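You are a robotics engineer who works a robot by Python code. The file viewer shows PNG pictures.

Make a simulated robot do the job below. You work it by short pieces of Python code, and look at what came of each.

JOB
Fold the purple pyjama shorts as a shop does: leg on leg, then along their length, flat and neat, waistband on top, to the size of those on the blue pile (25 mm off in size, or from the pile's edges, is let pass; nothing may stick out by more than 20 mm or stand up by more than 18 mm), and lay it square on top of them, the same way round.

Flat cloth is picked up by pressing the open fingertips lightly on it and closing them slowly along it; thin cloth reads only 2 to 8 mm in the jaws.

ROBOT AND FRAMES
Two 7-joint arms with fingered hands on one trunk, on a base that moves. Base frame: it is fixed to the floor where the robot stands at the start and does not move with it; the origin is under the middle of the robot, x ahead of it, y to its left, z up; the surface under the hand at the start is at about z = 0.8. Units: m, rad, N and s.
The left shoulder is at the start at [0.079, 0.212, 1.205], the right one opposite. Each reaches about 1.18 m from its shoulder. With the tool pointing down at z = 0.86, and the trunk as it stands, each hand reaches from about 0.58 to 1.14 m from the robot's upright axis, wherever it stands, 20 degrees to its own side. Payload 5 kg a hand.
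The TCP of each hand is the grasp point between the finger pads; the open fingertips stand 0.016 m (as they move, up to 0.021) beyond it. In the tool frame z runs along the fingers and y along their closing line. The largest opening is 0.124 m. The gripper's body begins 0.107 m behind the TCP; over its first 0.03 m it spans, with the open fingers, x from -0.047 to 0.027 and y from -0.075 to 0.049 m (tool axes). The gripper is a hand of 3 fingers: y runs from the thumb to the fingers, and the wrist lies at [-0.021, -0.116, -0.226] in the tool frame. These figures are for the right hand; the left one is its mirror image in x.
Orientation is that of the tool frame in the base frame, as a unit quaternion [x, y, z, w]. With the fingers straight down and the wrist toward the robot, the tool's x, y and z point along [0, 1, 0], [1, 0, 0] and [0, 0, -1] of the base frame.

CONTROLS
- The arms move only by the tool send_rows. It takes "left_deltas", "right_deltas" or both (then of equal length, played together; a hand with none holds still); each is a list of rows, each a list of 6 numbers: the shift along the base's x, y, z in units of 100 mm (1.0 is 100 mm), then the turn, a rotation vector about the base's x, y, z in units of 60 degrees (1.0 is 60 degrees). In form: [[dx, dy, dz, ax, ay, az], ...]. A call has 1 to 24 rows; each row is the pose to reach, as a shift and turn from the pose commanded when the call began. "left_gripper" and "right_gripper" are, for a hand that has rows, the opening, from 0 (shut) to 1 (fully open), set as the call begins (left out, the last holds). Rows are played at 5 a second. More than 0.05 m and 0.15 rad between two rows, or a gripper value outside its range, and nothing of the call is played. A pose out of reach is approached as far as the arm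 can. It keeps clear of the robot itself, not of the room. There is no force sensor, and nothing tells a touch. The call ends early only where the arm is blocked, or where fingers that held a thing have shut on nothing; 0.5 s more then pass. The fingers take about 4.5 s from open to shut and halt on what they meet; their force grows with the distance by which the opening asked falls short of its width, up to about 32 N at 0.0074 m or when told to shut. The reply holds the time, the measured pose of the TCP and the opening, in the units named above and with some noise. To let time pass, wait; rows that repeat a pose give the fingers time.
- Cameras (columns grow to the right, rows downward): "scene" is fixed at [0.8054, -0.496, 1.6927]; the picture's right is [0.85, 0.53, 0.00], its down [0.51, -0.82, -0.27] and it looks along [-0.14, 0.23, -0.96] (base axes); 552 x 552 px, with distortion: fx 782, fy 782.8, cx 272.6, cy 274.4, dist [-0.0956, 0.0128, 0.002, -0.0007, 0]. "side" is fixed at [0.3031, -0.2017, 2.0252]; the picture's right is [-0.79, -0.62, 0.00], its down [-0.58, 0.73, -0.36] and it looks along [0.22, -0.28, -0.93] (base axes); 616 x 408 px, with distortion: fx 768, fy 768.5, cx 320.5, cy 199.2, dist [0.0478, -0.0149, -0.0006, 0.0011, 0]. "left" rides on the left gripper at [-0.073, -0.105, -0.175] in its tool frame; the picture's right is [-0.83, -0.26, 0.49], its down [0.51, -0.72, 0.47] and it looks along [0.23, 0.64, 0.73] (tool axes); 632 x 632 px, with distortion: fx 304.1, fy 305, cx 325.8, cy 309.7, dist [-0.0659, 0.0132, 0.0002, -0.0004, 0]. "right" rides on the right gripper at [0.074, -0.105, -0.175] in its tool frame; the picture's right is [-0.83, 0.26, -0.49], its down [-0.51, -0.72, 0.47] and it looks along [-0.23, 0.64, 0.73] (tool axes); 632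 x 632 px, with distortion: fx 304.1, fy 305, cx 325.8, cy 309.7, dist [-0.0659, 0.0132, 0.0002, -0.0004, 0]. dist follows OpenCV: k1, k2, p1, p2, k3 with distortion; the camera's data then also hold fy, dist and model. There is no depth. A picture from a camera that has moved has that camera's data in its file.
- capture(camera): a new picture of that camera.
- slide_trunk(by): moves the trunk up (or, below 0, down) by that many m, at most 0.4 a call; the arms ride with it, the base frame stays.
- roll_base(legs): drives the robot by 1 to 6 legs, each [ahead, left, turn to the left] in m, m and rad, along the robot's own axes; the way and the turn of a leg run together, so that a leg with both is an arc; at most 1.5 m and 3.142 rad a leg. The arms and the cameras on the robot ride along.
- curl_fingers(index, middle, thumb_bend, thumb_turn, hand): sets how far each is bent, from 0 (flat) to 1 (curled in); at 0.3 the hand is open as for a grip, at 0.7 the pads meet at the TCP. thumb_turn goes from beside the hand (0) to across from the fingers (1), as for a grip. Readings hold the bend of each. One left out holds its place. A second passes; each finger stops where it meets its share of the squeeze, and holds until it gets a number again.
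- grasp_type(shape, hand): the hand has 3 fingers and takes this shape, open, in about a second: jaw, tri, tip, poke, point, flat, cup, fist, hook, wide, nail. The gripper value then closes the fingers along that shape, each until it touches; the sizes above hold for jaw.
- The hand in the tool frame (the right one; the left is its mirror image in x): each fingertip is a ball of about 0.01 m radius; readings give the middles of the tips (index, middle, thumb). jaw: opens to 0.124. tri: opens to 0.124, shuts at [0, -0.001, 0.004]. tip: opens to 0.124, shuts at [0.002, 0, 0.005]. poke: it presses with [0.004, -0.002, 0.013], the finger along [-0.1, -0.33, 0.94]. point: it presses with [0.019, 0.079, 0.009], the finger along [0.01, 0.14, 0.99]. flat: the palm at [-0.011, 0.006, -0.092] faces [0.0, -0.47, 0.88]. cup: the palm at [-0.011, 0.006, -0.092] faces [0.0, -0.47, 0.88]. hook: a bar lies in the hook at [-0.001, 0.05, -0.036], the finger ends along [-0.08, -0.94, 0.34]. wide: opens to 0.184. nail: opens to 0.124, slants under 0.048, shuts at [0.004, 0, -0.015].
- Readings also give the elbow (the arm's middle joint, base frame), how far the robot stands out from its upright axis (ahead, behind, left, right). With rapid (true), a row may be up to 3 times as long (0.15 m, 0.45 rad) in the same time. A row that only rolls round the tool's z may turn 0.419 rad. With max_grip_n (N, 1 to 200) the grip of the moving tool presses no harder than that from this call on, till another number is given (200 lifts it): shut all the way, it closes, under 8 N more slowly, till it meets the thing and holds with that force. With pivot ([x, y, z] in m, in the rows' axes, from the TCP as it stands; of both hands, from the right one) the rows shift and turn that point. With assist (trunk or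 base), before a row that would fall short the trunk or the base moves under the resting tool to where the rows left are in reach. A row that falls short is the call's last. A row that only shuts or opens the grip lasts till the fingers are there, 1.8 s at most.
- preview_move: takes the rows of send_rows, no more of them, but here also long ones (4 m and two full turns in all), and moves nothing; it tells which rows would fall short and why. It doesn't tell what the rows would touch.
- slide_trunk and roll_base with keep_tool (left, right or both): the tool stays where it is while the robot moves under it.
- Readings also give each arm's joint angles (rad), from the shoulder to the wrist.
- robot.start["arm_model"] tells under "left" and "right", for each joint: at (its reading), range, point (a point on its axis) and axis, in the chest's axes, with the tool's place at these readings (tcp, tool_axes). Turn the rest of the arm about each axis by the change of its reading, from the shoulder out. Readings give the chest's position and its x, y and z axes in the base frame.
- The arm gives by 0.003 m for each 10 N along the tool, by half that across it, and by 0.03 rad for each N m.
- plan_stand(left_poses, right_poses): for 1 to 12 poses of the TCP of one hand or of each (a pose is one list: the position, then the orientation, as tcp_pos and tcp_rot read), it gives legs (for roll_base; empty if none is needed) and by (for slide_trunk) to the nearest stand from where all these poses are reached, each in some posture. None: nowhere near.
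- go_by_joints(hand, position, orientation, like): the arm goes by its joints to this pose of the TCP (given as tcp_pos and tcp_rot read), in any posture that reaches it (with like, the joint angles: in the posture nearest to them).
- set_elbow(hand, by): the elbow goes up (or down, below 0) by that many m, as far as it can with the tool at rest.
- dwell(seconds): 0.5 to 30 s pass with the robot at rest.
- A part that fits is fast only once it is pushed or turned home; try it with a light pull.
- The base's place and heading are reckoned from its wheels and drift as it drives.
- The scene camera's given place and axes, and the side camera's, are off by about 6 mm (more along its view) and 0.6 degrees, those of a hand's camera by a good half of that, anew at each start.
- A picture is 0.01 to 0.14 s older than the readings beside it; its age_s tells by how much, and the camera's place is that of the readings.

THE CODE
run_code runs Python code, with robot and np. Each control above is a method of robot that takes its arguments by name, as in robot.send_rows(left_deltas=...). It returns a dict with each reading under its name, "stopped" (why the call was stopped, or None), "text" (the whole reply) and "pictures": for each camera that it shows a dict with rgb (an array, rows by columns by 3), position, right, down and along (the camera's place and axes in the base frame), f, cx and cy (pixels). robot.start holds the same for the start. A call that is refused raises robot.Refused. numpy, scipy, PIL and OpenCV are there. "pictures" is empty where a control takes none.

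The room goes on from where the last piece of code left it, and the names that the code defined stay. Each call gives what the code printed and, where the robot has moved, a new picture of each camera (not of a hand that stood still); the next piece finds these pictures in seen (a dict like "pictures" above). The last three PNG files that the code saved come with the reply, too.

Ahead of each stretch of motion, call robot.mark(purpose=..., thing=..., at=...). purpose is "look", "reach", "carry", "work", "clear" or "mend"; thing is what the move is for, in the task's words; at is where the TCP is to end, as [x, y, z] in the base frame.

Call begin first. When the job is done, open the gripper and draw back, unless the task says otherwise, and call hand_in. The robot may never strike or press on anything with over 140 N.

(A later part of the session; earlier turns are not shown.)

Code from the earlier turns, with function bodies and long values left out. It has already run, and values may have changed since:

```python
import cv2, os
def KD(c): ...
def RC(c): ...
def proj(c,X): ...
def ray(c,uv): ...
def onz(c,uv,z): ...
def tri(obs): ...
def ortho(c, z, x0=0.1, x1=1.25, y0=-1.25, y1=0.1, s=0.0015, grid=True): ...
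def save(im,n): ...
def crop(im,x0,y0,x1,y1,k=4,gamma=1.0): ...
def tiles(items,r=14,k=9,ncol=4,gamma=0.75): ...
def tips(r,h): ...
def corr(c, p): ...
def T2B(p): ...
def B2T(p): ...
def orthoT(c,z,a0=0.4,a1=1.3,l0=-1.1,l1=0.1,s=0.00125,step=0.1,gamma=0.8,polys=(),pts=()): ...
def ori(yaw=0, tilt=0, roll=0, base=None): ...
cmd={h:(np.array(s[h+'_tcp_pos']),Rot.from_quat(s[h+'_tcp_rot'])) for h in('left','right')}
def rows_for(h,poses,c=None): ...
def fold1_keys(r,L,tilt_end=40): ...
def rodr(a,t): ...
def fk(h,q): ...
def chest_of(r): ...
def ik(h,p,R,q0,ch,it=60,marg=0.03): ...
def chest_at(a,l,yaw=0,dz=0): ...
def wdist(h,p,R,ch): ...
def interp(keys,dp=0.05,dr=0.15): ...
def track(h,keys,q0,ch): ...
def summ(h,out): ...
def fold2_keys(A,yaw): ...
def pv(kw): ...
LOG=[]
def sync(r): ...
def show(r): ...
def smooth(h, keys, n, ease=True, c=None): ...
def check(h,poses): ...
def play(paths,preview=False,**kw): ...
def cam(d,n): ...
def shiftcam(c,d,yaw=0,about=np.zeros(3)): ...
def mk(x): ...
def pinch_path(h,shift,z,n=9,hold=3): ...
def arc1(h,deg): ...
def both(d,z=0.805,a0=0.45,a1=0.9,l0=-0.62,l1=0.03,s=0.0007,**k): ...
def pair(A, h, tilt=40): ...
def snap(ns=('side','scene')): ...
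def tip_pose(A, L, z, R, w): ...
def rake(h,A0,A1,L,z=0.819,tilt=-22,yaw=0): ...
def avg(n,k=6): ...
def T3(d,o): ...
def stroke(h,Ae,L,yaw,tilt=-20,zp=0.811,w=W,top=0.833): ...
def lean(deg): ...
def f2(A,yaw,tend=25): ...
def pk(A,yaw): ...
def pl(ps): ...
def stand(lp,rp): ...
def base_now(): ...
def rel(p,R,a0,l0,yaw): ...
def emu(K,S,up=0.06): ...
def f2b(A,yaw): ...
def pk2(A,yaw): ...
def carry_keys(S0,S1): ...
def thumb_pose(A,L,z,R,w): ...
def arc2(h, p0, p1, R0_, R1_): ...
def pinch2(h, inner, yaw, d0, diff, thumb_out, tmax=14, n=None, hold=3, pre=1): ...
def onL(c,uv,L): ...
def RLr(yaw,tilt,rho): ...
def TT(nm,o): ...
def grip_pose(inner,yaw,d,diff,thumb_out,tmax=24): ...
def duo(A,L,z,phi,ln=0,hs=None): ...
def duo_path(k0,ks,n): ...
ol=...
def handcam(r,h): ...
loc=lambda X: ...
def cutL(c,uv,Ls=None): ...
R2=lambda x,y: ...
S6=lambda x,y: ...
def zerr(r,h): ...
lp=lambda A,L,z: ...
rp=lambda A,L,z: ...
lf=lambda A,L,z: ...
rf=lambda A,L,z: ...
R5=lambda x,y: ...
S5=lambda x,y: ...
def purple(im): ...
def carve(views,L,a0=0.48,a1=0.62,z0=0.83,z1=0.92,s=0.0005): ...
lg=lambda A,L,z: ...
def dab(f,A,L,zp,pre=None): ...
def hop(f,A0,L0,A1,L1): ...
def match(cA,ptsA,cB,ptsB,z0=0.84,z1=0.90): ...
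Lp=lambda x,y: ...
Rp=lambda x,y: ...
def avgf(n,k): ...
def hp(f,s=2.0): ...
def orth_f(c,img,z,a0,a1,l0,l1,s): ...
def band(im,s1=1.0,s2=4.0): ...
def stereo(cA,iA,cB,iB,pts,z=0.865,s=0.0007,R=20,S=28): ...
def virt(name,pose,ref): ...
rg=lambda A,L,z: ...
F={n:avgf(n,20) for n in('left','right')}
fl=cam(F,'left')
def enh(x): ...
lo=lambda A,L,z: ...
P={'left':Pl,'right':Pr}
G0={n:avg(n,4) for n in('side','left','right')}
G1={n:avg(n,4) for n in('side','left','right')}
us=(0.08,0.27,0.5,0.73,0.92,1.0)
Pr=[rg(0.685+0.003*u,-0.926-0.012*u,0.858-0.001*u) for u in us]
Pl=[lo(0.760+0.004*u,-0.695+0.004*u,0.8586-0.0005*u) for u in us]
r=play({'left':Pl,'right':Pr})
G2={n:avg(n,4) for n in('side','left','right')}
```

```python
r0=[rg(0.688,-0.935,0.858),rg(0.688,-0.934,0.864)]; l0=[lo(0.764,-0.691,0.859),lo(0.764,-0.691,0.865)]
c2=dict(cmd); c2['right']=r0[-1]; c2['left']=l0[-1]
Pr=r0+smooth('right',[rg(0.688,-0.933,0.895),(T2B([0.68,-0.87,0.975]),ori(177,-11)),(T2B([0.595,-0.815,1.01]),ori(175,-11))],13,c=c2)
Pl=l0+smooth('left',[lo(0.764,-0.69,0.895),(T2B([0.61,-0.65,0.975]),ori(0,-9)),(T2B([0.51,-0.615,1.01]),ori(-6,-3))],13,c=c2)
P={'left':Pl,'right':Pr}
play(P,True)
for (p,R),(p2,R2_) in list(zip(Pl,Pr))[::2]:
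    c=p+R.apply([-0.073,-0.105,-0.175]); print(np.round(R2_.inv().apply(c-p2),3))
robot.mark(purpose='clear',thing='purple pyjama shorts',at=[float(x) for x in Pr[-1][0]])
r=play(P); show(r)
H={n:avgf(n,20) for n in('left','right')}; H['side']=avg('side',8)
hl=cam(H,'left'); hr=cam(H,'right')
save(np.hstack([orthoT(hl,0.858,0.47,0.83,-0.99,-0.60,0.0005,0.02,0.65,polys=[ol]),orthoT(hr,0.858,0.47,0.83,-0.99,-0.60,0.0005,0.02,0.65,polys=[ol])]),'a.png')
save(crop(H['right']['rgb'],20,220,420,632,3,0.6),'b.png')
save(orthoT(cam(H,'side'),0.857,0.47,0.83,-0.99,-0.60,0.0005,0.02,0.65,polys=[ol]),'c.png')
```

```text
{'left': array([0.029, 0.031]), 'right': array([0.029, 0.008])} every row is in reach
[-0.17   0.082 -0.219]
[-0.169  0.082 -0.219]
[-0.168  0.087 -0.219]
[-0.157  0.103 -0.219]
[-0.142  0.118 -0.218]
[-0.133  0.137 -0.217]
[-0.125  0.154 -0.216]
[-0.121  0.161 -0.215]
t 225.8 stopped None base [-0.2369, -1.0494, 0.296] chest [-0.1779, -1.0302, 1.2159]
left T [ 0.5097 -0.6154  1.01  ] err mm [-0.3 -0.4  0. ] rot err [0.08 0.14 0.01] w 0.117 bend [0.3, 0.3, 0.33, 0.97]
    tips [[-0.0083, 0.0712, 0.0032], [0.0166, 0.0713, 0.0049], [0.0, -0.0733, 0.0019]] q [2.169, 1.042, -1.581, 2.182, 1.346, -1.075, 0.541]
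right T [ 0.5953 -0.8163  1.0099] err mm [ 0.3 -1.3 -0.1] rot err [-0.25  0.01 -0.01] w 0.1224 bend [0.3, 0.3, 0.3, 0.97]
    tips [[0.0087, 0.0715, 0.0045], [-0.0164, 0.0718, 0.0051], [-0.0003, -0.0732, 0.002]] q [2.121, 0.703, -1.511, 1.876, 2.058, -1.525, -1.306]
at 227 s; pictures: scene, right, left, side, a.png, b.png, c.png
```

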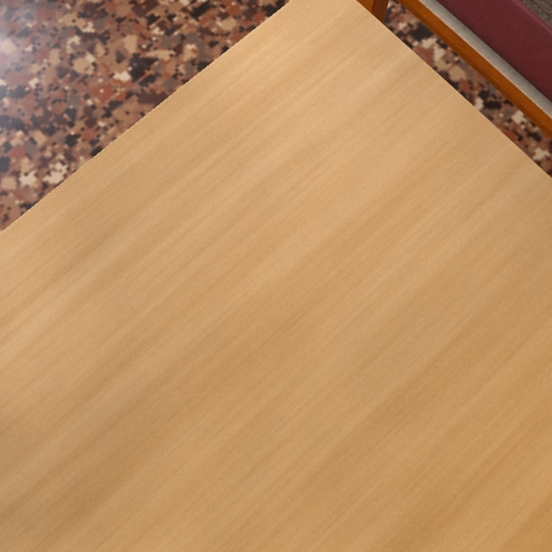

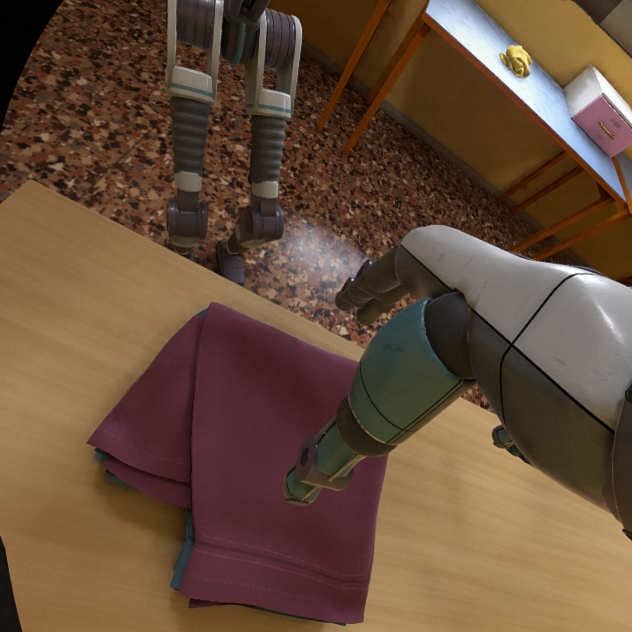

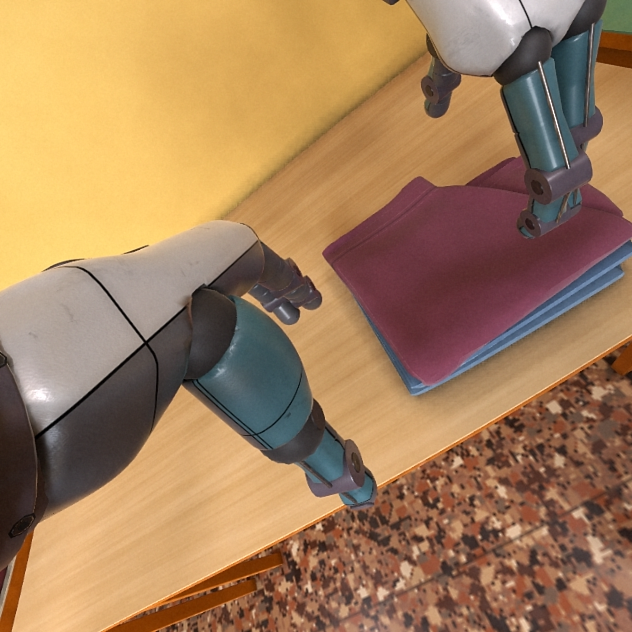

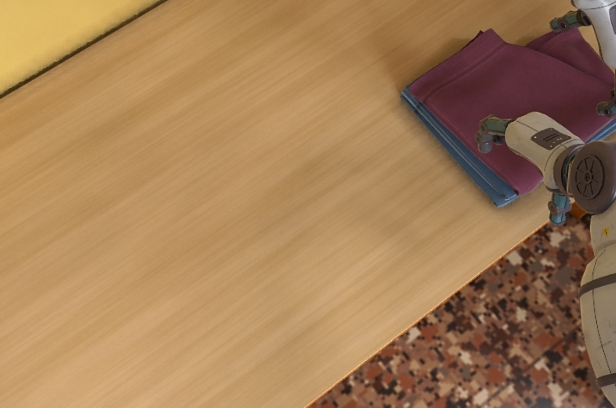

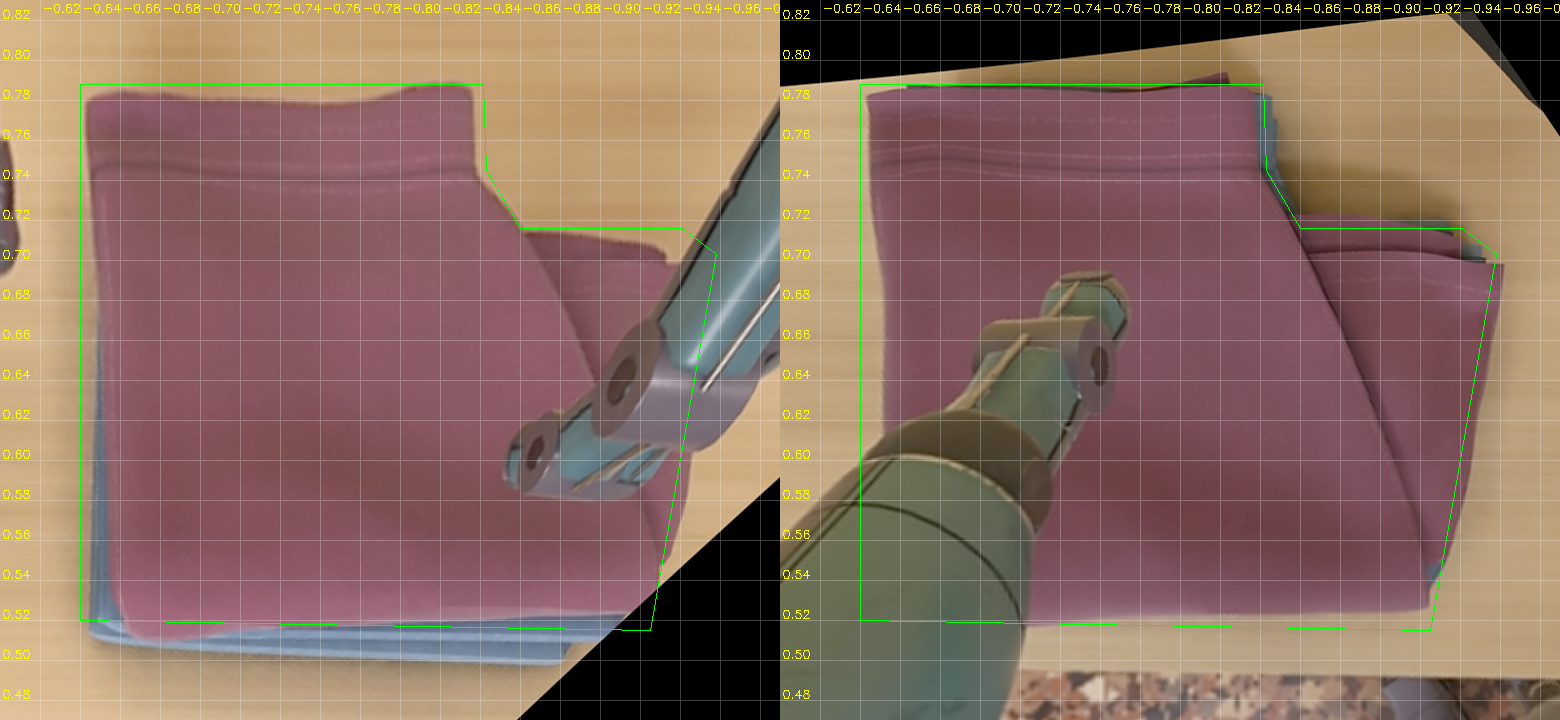

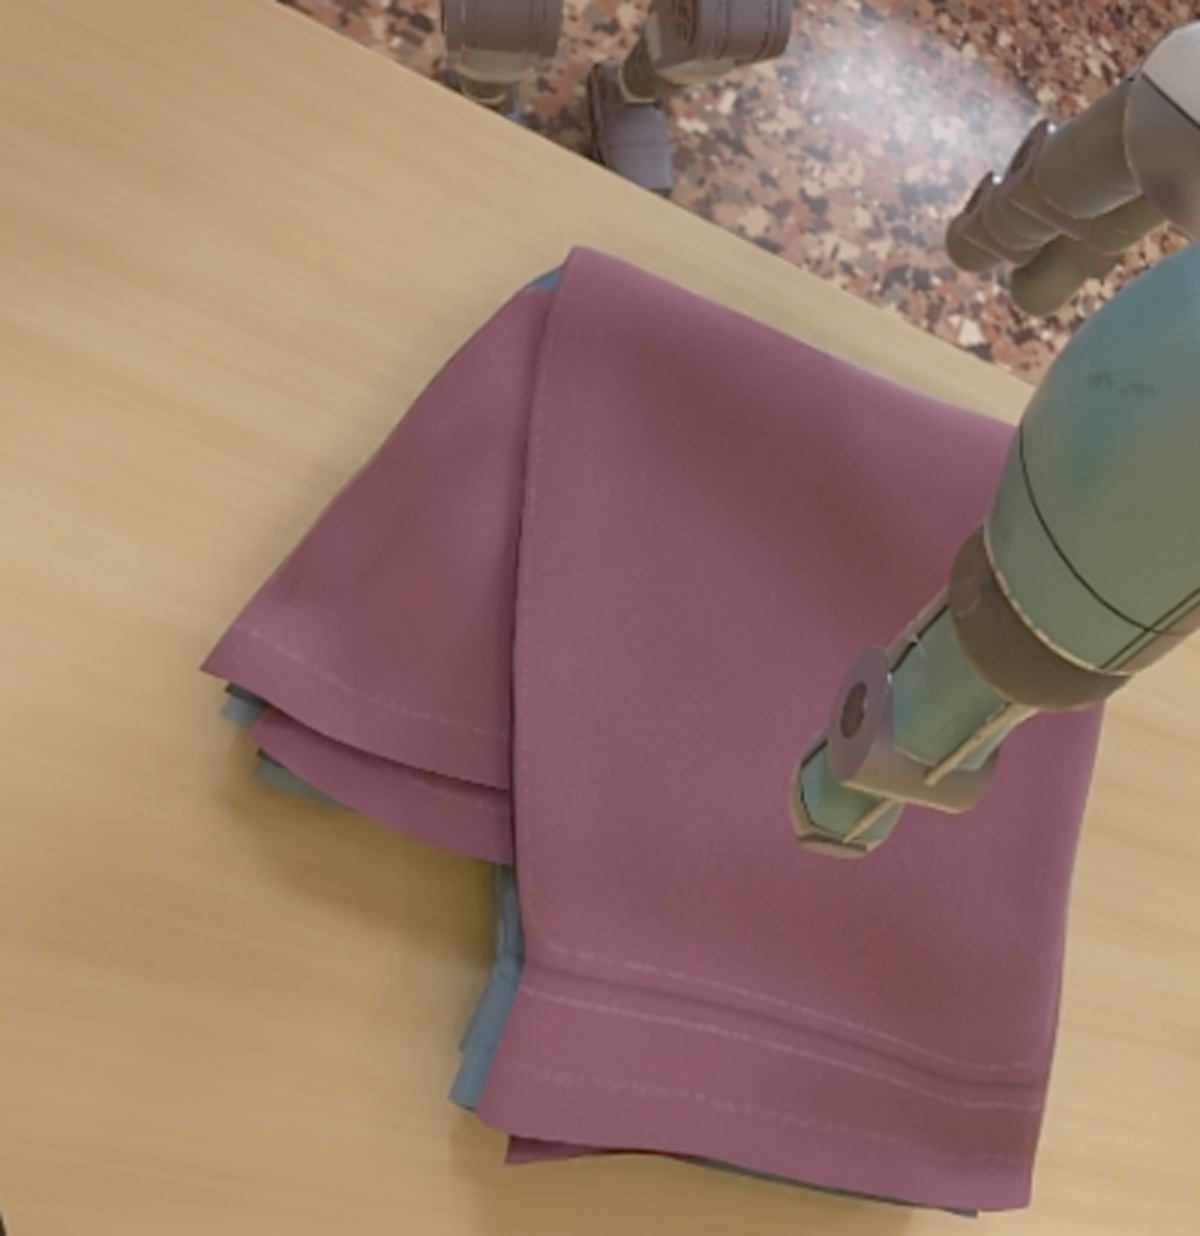

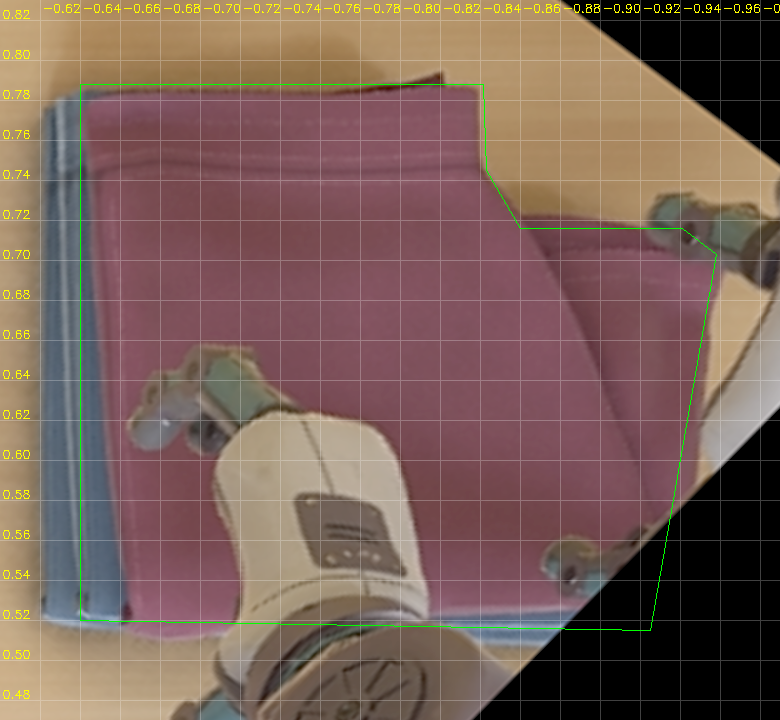

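```python
pts=[(a,l) for a in (0.535,0.545,0.555,0.57,0.585,0.6,0.66) for l in np.arange(-0.70,-0.91,-0.025)]
res=stereo(hl,H['left']['f32'].sum(-1),hr,H['right']['f32'].sum(-1),pts,R=14,S=24)
for (X,m,e) in res:
    if m>0.36 and np.abs(e).max()<1.3: print(np.round(X,4),round(m,2),np.abs(e).max())
save(np.hstack([crop(H['right']['rgb'],75,400,205,520,6,0.55),crop(H['side']['rgb'],510,10,616,106,7.5,0.6)]),'a.png')
save(crop(H['left']['rgb'],310,140,632,410,4,0.65),'b.png')
```

```text
[ 0.5334 -0.7734  0.8693] 0.6 0.5
[ 0.5362 -0.8262  0.8615] 0.54 0.2
[ 0.5441 -0.7482  0.8692] 0.71 0.9
[ 0.5437 -0.7731  0.8697] 0.59 0.7
[ 0.5441 -0.7979  0.8692] 0.73 1.0
[ 0.5437 -0.822   0.8697] 0.71 0.8
[ 0.5441 -0.8474  0.8687] 0.68 0.7
[ 0.5441 -0.8723  0.8687] 0.63 0.7
[ 0.5441 -0.8972  0.8687] 0.5 0.8
[ 0.5534 -0.7483  0.8697] 0.77 0.7
[ 0.5534 -0.7728  0.8702] 0.66 1.0
[ 0.5534 -0.7979  0.8697] 0.75 0.7
[ 0.5534 -0.822   0.8697] 0.63 0.7
[ 0.5538 -0.8474  0.8687] 0.66 0.7
[ 0.5538 -0.8723  0.8687] 0.64 0.7
[ 0.5538 -0.8972  0.8687] 0.56 0.7
[ 0.5684 -0.7485  0.8688] 0.55 0.6
[ 0.5679 -0.7731  0.8697] 0.57 0.7
[ 0.5688 -0.7987  0.8678] 0.46 0.6
[ 0.585  -0.774   0.8664] 0.4 0.8
[ 0.587  -0.8003  0.8629] 0.47 0.9
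[ 0.5881 -0.8263  0.8605] 0.44 0.6
[ 0.6024 -0.7756  0.8615] 0.54 0.5
[ 0.6035 -0.8019  0.8595] 0.49 0.5
[ 0.6035 -0.8268  0.8595] 0.59 0.5
[ 0.666  -0.8023  0.8581] 0.72 0.6
[ 0.6655 -0.8273  0.8586] 0.76 0.4
[ 0.6641 -0.8523  0.8601] 0.68 0.3
[ 0.6606 -0.8752  0.8645] 0.87 0.2
[ 0.6614 -0.8998  0.8643] 0.45 1.2
at 227 s; pictures: a.png, b.png
```

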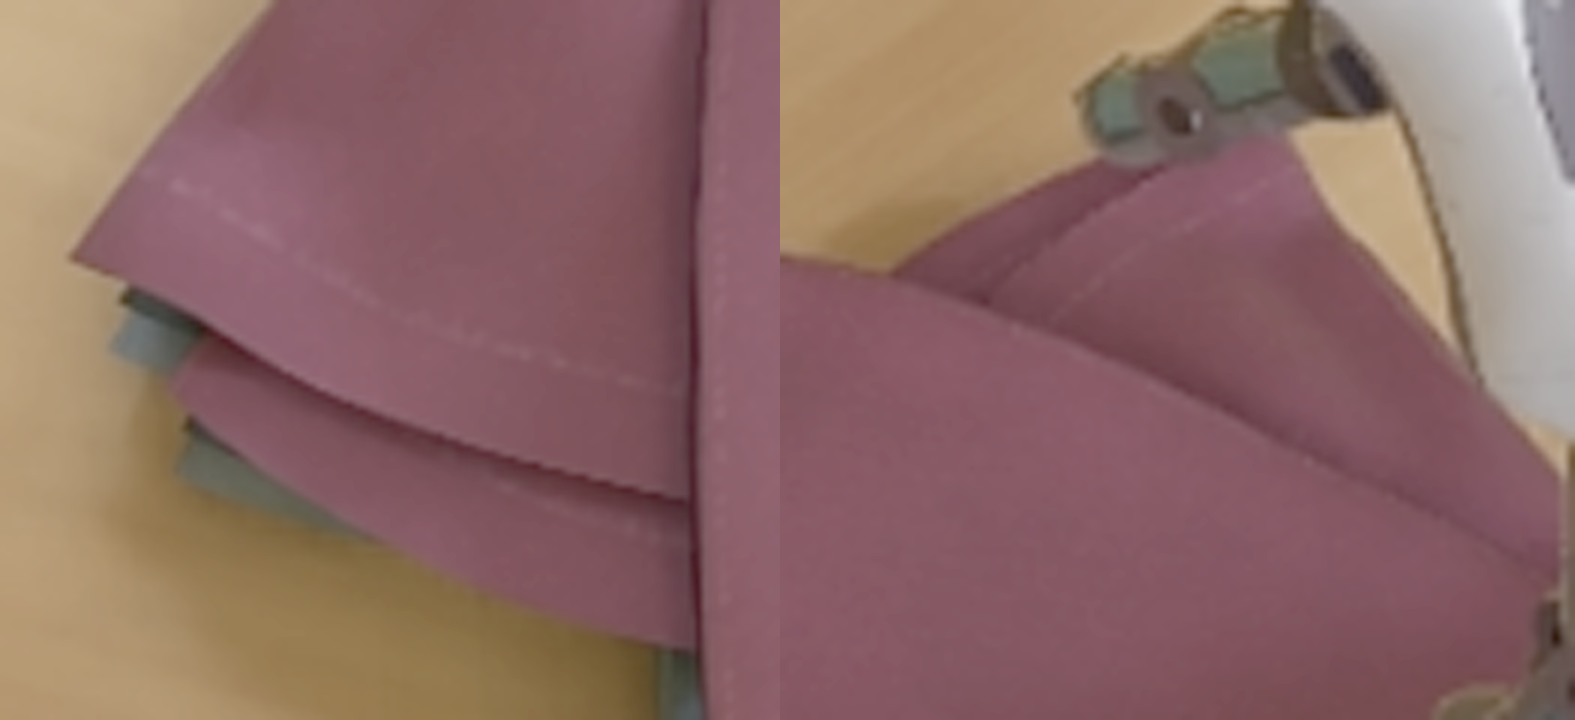

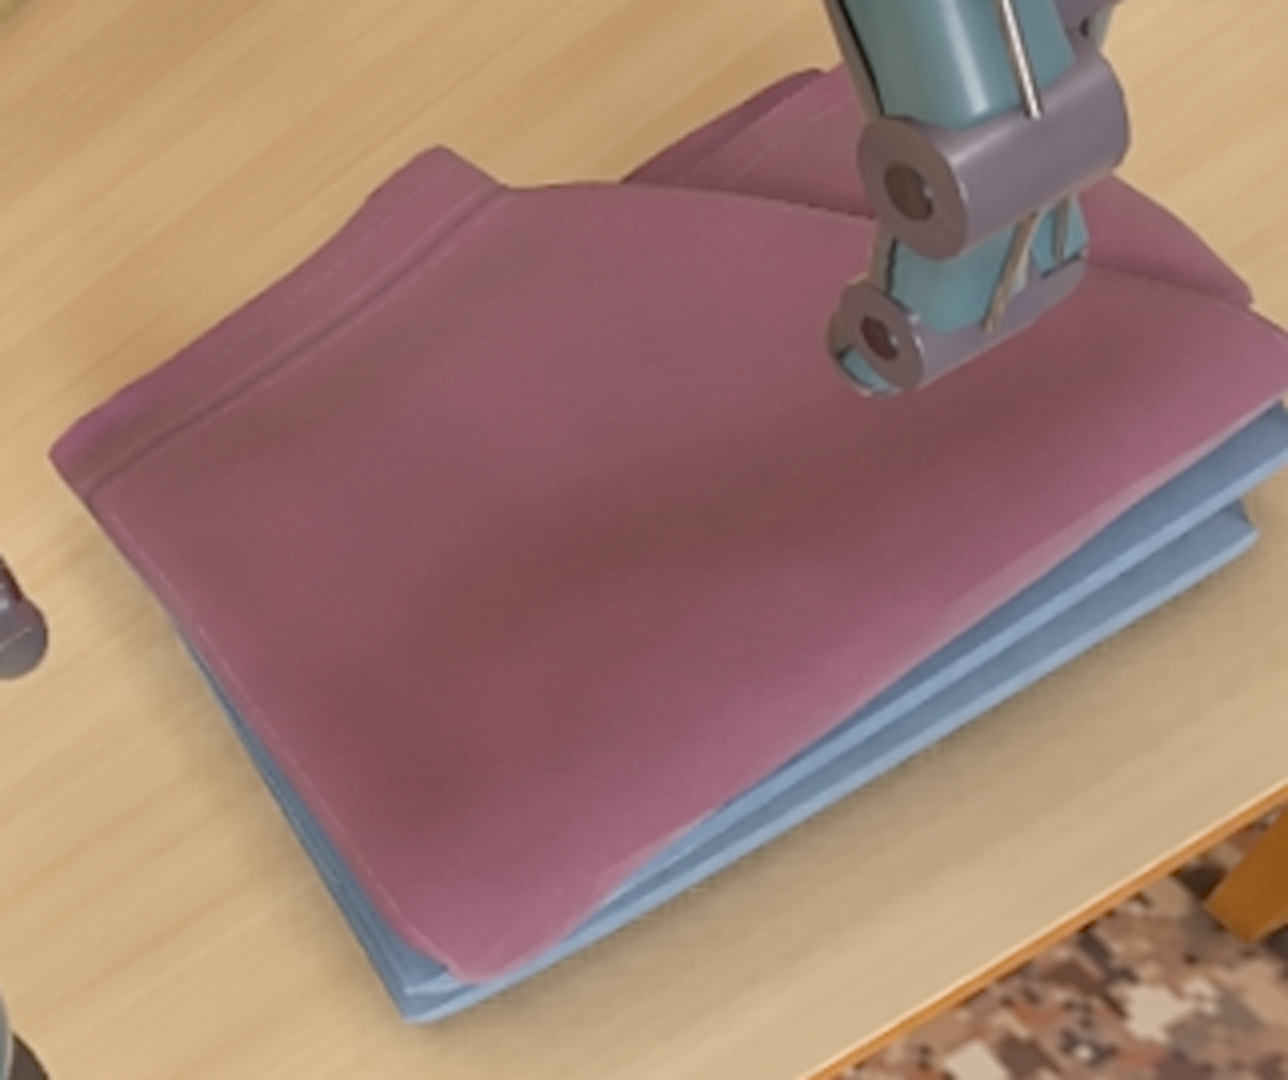

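```python
H['side']=avg('side',24); hs=cam(H,'side')
def en(x):
    g=x.astype(float).sum(-1); g=g-cv2.GaussianBlur(g,(0,0),14); return np.repeat(np.clip(128+g*3.5,0,255).astype(np.uint8)[...,None],3,-1)
ims=[]
for c in(hl,hs,fl,cam(F,'side')):
    ims.append(orthoT(c,0.862,0.49,0.80,-0.70,-0.63,0.0003,0.01,0.6))
ims+= [en(orthoT(c,0.862,0.49,0.80,-0.70,-0.63,0.0003,0,0.6)) for c in(hl,hs)]
save(np.hstack(ims),'a.png')
print(B2T(np.array(hl['position'])),B2T(np.array(hs['position'])))
pts=[(a,l) for a in (0.53,0.54,0.55,0.565,0.58,0.6) for l in (-0.675,-0.69,-0.705,-0.72,-0.735)]
res=stereo(hl,H['left']['f32'].sum(-1),hr,H['right']['f32'].sum(-1),pts,R=9,S=24)
for (X,m,e) in res:
    if m>0.45 and np.abs(e).max()<1.3: print(np.round(X,4),round(m,2),np.abs(e).max())
```

```text
[ 0.40834257 -0.67846002  1.18826342] [ 0.34266436 -0.1165734   2.02737805]
[ 0.536  -0.7053  0.872 ] 0.5 1.1
[ 0.5423 -0.7033  0.8836] 0.5 0.3
[ 0.575  -0.7176  0.8762] 0.45 0.9
[ 0.6073 -0.705   0.8542] 0.46 1.0
at 229 s; pictures: a.png
```

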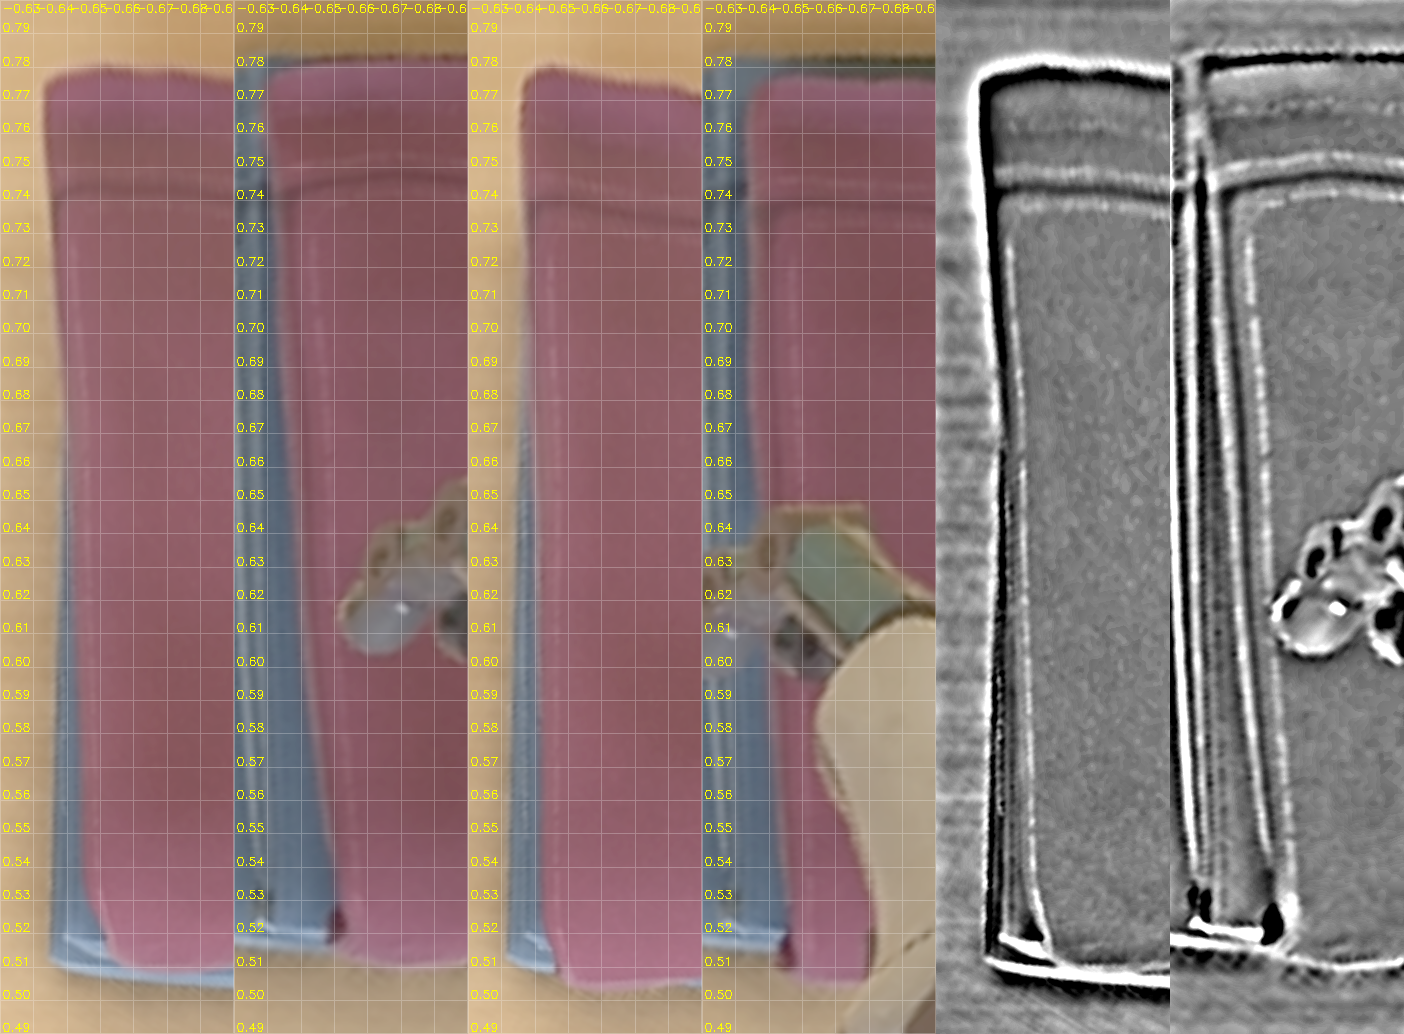

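```python
Pr1=smooth('right',[(T2B([0.71,-0.89,0.955]),ori(178,-11)),rg(0.685,-0.917,0.895),rg(0.685,-0.917,0.8585)],13)
Pl1=smooth('left',[(T2B([0.475,-0.70,0.945]),ori(-1,-12)),lo(0.535,-0.718,0.898),lo(0.535,-0.718,0.864)],13)
us=(0.0,0.1,0.3,0.55,0.8,0.95,1.0,1.0,1.0)
Pr2=[rg(0.685+0.002*u,-0.917+0.013*u,0.858) for u in us]
Pl2=hop(lo,0.535,-0.718,0.534,-0.683)+dab(lo,0.534,-0.683,0.8635)
P={'left':Pl1+Pl2,'right':Pr1+Pr2}
play(P,True)
r=LOG[-1]; ch=(np.array(r['chest position']),np.array(r['chest axes']).T)
for h in('left','right'):
    o=track(h,P[h],r[h+'_joint angles'],ch)
    for q,e,pts in o[::6]+[o[-1]]: print(h,np.round(q,2),round(e,4),'elbow',np.round(B2T(pts[3]),3),'wrist',np.round(B2T(pts[5]),3))
for (p,R),(p2,R2_) in list(zip(P['left'],P['right']))[::3]:
    c=p+R.apply([-0.073,-0.105,-0.175]); print(np.round(R2_.inv().apply(c-p2),3),np.round(B2T(p),3),np.round(B2T(p2),3))
```

```text
{'left': array([0.018, 0.027]), 'right': array([0.027, 0.008])} every row is in reach
left [ 2.17  1.04 -1.58  2.19  1.34 -1.08  0.56] 0.0 elbow [ 0.021 -0.374  1.228] wrist [ 0.409 -0.588  1.24 ]
left [ 2.13  0.93 -1.64  2.29  1.23 -1.21  0.84] 0.0 elbow [ 0.074 -0.378  1.218] wrist [ 0.408 -0.668  1.197]
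left [ 2.05  0.87 -1.71  2.3   1.11 -1.21  0.95] 0.0 elbow [ 0.101 -0.384  1.187] wrist [ 0.41  -0.697  1.133]
left [ 2.07  0.93 -1.7   2.27  1.17 -1.19  0.85] 0.0002 elbow [ 0.072 -0.378  1.196] wrist [ 0.409 -0.662  1.146]
left [ 2.05  0.93 -1.71  2.27  1.14 -1.18  0.86] 0.0 elbow [ 0.073 -0.378  1.189] wrist [ 0.409 -0.662  1.132]
right [ 2.12  0.71 -1.51  1.87  2.06 -1.53 -1.32] 0.0001 elbow [ 0.707 -1.245  1.22 ] wrist [ 0.674 -0.804  1.252]
right [ 2.06  0.84 -1.54  1.75  2.01 -1.61 -1.62] 0.0 elbow [ 0.699 -1.304  1.197] wrist [ 0.776 -0.868  1.202]
right [ 1.97  0.87 -1.58  1.65  1.93 -1.57 -1.79] 0.0 elbow [ 0.694 -1.319  1.165] wrist [ 0.825 -0.898  1.12 ]
right [ 1.97  0.84 -1.58  1.62  1.93 -1.57 -1.79] 0.0 elbow [ 0.697 -1.307  1.164] wrist [ 0.827 -0.886  1.12 ]
right [ 1.97  0.84 -1.58  1.62  1.93 -1.57 -1.79] 0.0 elbow [ 0.697 -1.306  1.164] wrist [ 0.827 -0.885  1.12 ]
[-0.119  0.167 -0.216] [ 0.508 -0.62   1.008] [ 0.602 -0.819  1.008]
[-0.113  0.215 -0.228] [ 0.493 -0.656  0.985] [ 0.653 -0.853  0.989]
[-0.113  0.261 -0.241] [ 0.478 -0.692  0.954] [ 0.705 -0.887  0.958]
[-0.121  0.305 -0.257] [ 0.468 -0.718  0.915] [ 0.754 -0.918  0.916]
[-0.121  0.303 -0.267] [ 0.468 -0.718  0.886] [ 0.754 -0.918  0.877]
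[-0.135  0.297 -0.304] [ 0.467 -0.7    0.923] [ 0.755 -0.914  0.876]
[-0.144  0.303 -0.281] [ 0.467 -0.683  0.899] [ 0.756 -0.906  0.876]
[-0.143  0.306 -0.267] [ 0.467 -0.683  0.885] [ 0.756 -0.905  0.876]
at 231 s; pictures: scene, side
```

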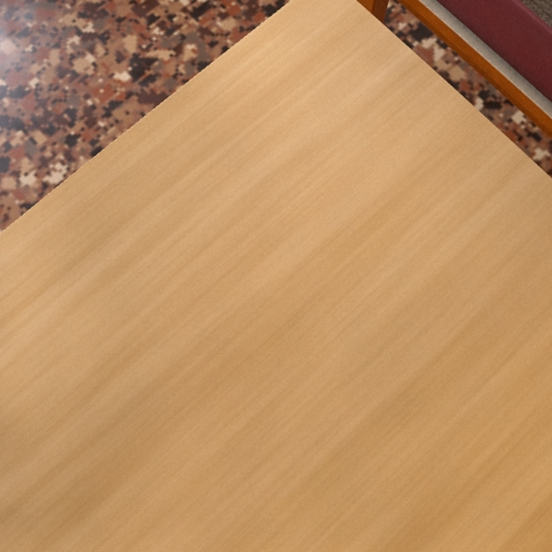

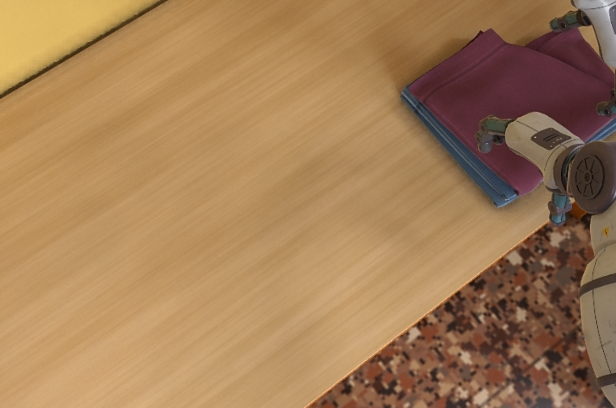

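```python
robot.mark(purpose='mend',thing='hem and cross fold of the purple pyjama shorts',at=[float(x) for x in Pr2[-1][0]])
r=play(P); show(r)
for h in('left','right'): print(h,np.round(B2T(tips(r,h)),4))
G3={n:avg(n,4) for n in('side','left','right')}
save(np.hstack([orthoT(cam(G3,'side'),0.856,0.48,0.82,-0.99,-0.60,0.0005,0.02,0.65,polys=[ol]),orthoT(cam(G3,'right'),0.856,0.48,0.82,-0.99,-0.60,0.0005,0.02,0.65,polys=[ol])]),'a.png')
save(crop(G3['right']['rgb'],230,170,470,440,4,0.6),'b.png')
save(crop(G3['left']['rgb'],200,60,632,400,3,0.65),'c.png')
```

```text
t 235.9 stopped None base [-0.2369, -1.0494, 0.296] chest [-0.1784, -1.0306, 1.2156]
left T [ 0.4668 -0.6838  0.8872] err mm [ 0.2 -0.8  1.7] rot err [ 0.06 -0.47 -0.09] w 0.117 bend [0.3, 0.3, 0.33, 0.97]
    tips [[-0.0083, 0.0712, 0.0032], [0.0166, 0.0713, 0.0049], [0.0, -0.0733, 0.0019]] q [2.046, 0.932, -1.705, 2.272, 1.131, -1.178, 0.86]
right T [ 0.7555 -0.9073  0.8789] err mm [-0.4 -2.1  2.4] rot err [0.08 0.6  0.3 ] w 0.1224 bend [0.3, 0.3, 0.3, 0.97]
    tips [[0.0087, 0.0715, 0.0045], [-0.0155, 0.0717, 0.0044], [-0.0003, -0.0732, 0.002]] q [1.967, 0.841, -1.574, 1.618, 1.939, -1.583, -1.803]
left [[ 0.5352 -0.6922  0.8674]
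 [ 0.535  -0.6673  0.8658]
 [ 0.3951 -0.6837  0.9025]]
right [[ 0.6859 -0.9151  0.8616]
 [ 0.686  -0.8909  0.8616]
 [ 0.8278 -0.9079  0.8901]]
at 236 s; pictures: scene, right, left, side, a.png, b.png, c.png
```

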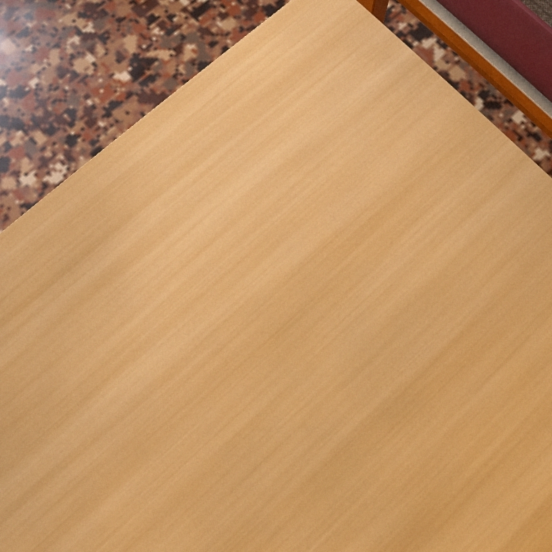

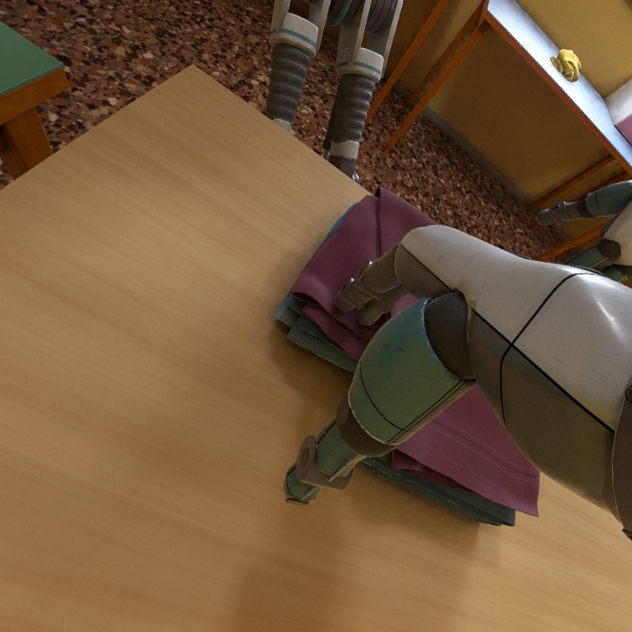

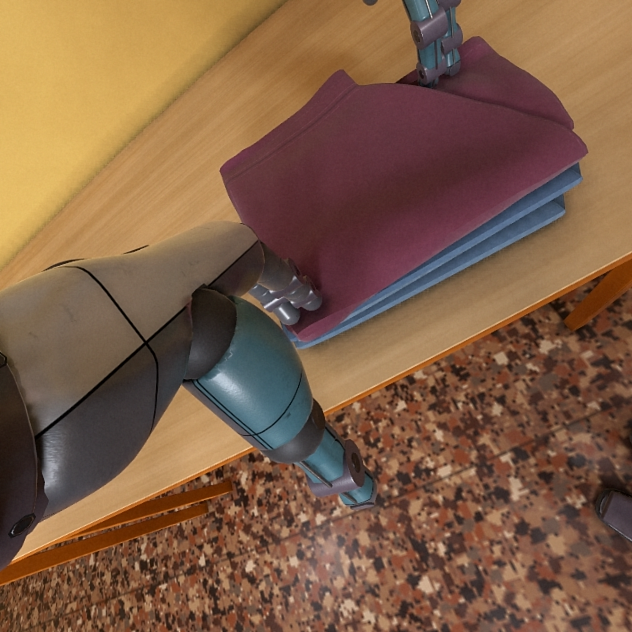

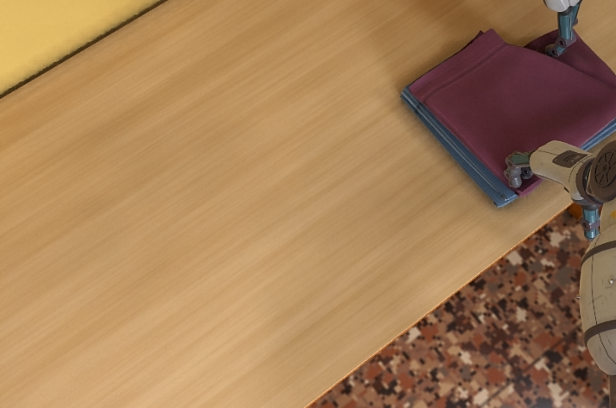

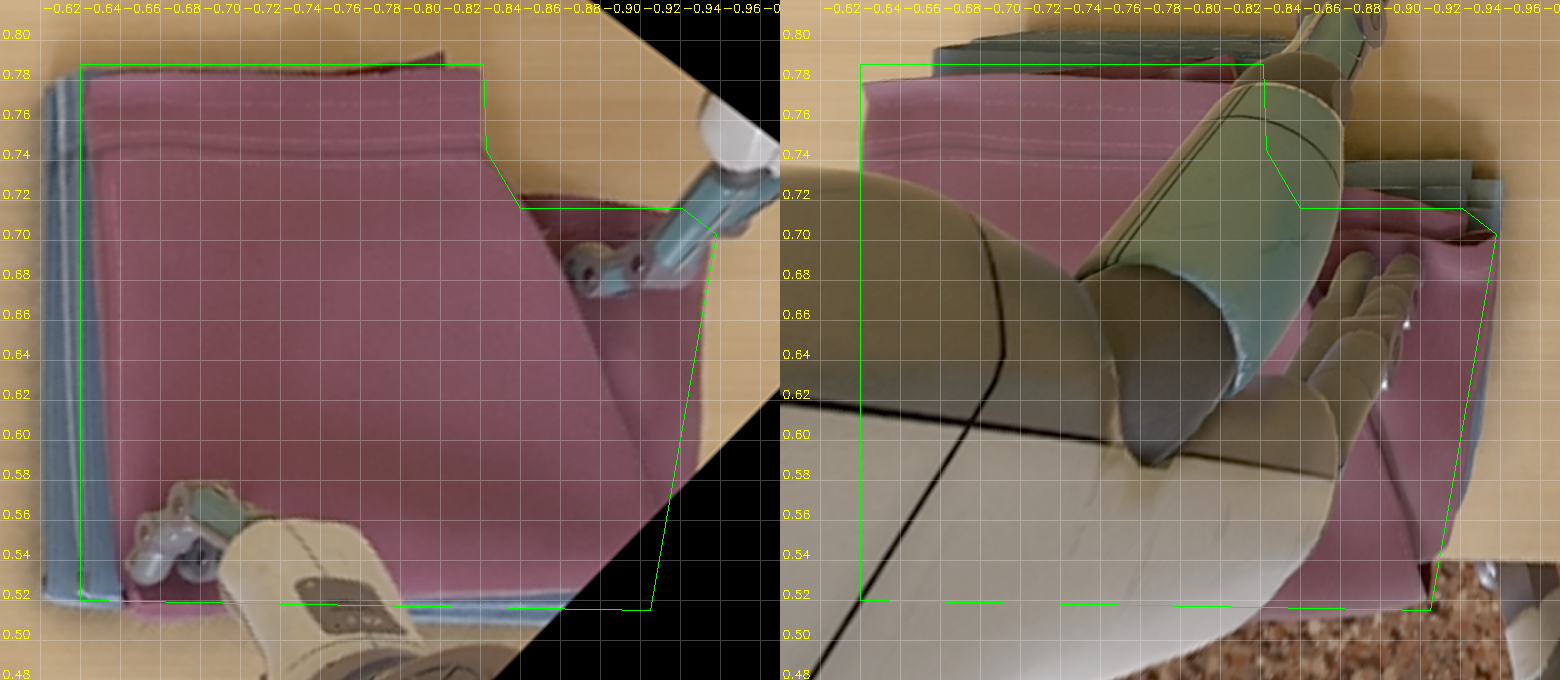

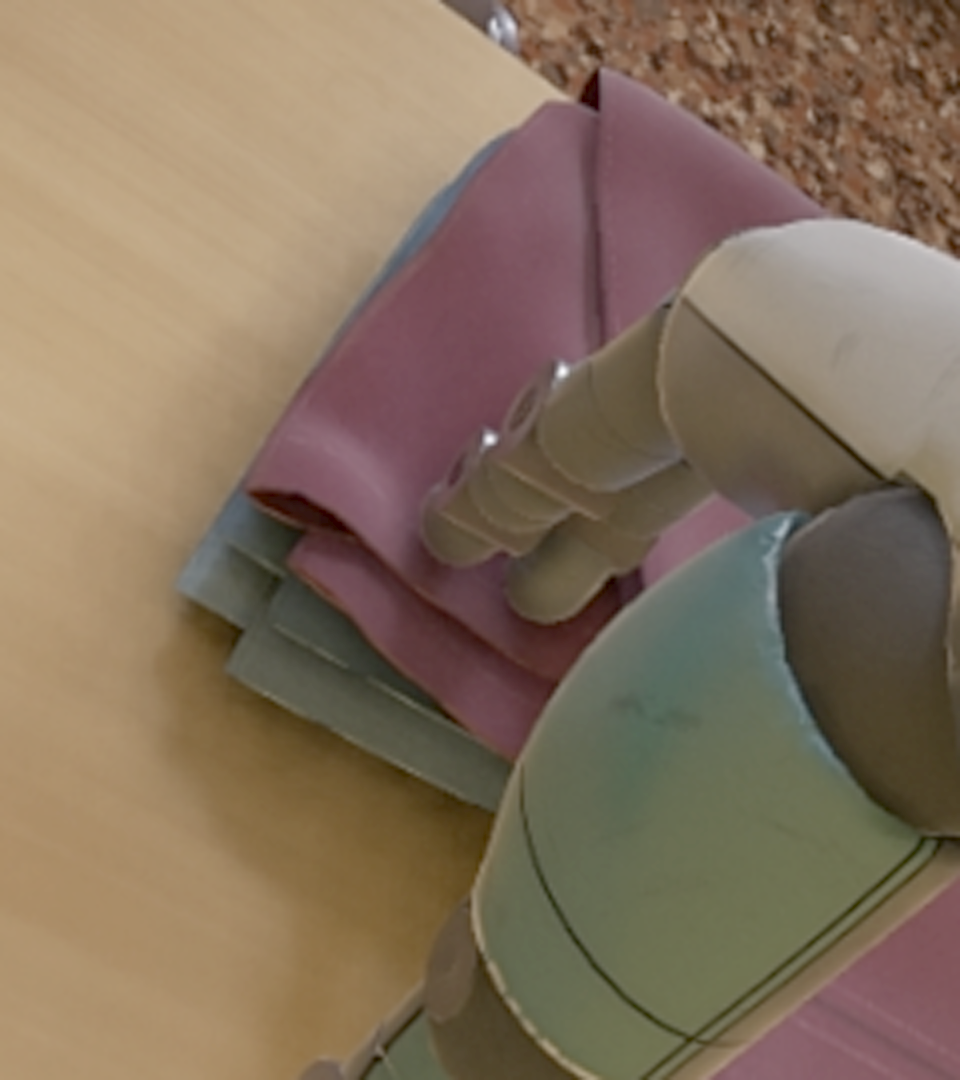

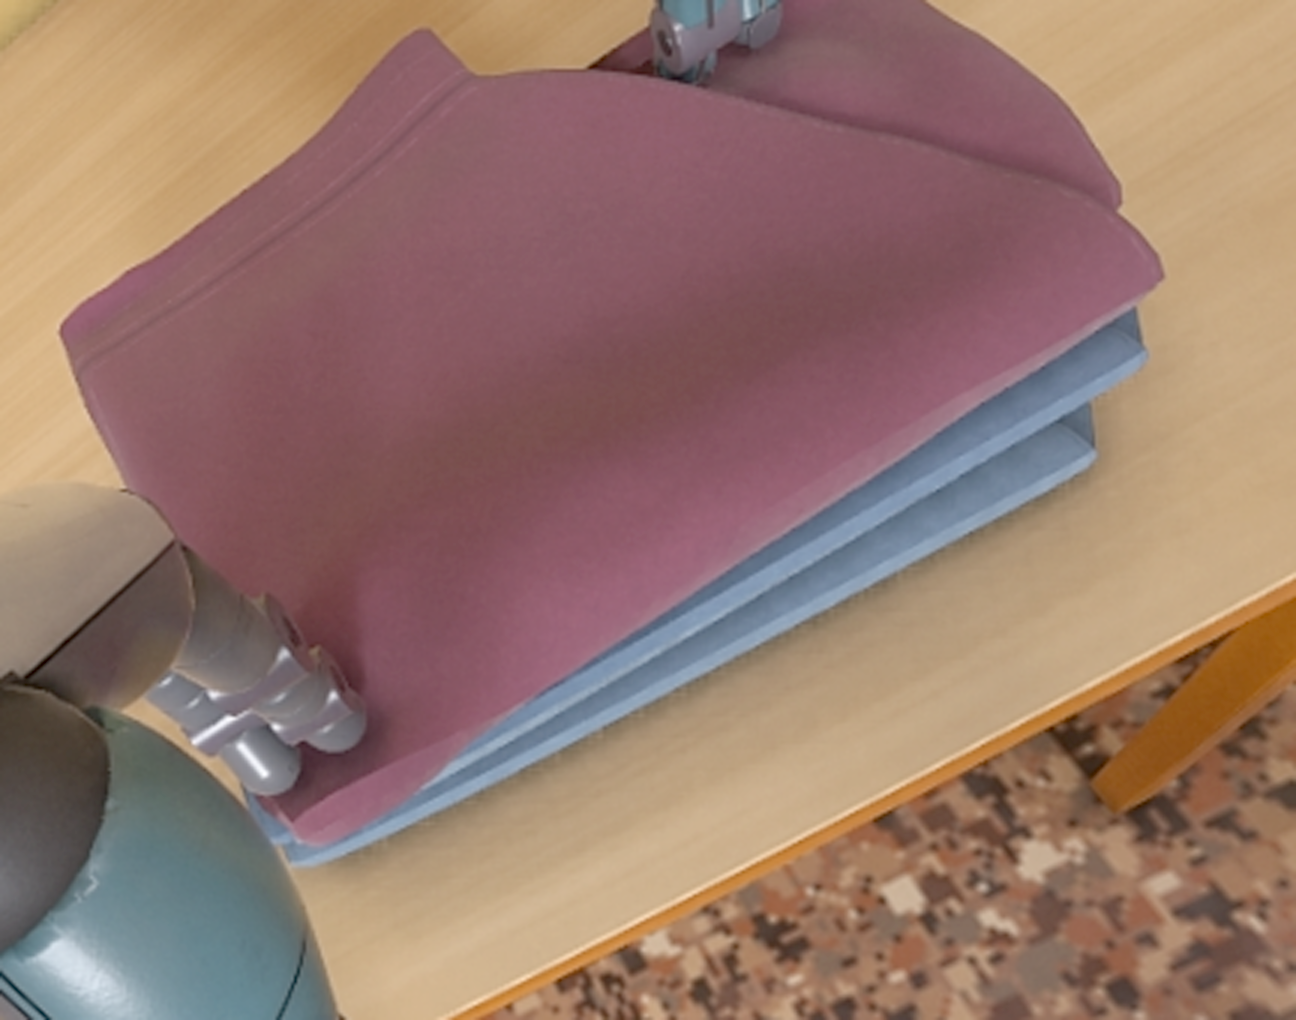

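```python
r0=[rg(0.687,-0.902,0.8578),rg(0.688,-0.899,0.8578),rg(0.688,-0.898,0.858),rg(0.688,-0.899,0.866)]
l0=[lo(0.534,-0.683,0.8635)]*3+[lo(0.534,-0.683,0.870)]
c2=dict(cmd); c2['right']=r0[-1]; c2['left']=l0[-1]
Pr=r0+smooth('right',[rg(0.688,-0.900,0.895),(T2B([0.74,-0.895,0.95]),ori(178,-11))],6,c=c2)
Pl=l0+smooth('left',[lo(0.534,-0.683,0.895),(T2B([0.485,-0.665,0.95]),ori(-2,-9))],6,c=c2)
robot.mark(purpose='clear',thing='purple pyjama shorts',at=[float(x) for x in Pr[-1][0]])
r=play({'left':Pl,'right':Pr})
J={n:avgf(n,16) for n in('left','right')}; J['side']=avg('side',8)
jl=cam(J,'left'); jr=cam(J,'right')
save(np.hstack([orthoT(jl,0.858,0.47,0.83,-0.99,-0.60,0.0005,0.02,0.65,polys=[ol]),orthoT(jr,0.858,0.47,0.83,-0.99,-0.60,0.0005,0.02,0.65,polys=[ol])]),'a.png')
save(crop(J['right']['rgb'],200,170,500,500,3.5,0.6),'b.png')
save(crop(J['left']['rgb'],232,80,632,400,3.3,0.65),'c.png')
```

```text
at 239 s; pictures: scene, right, left, side, a.png, b.png, c.png
```

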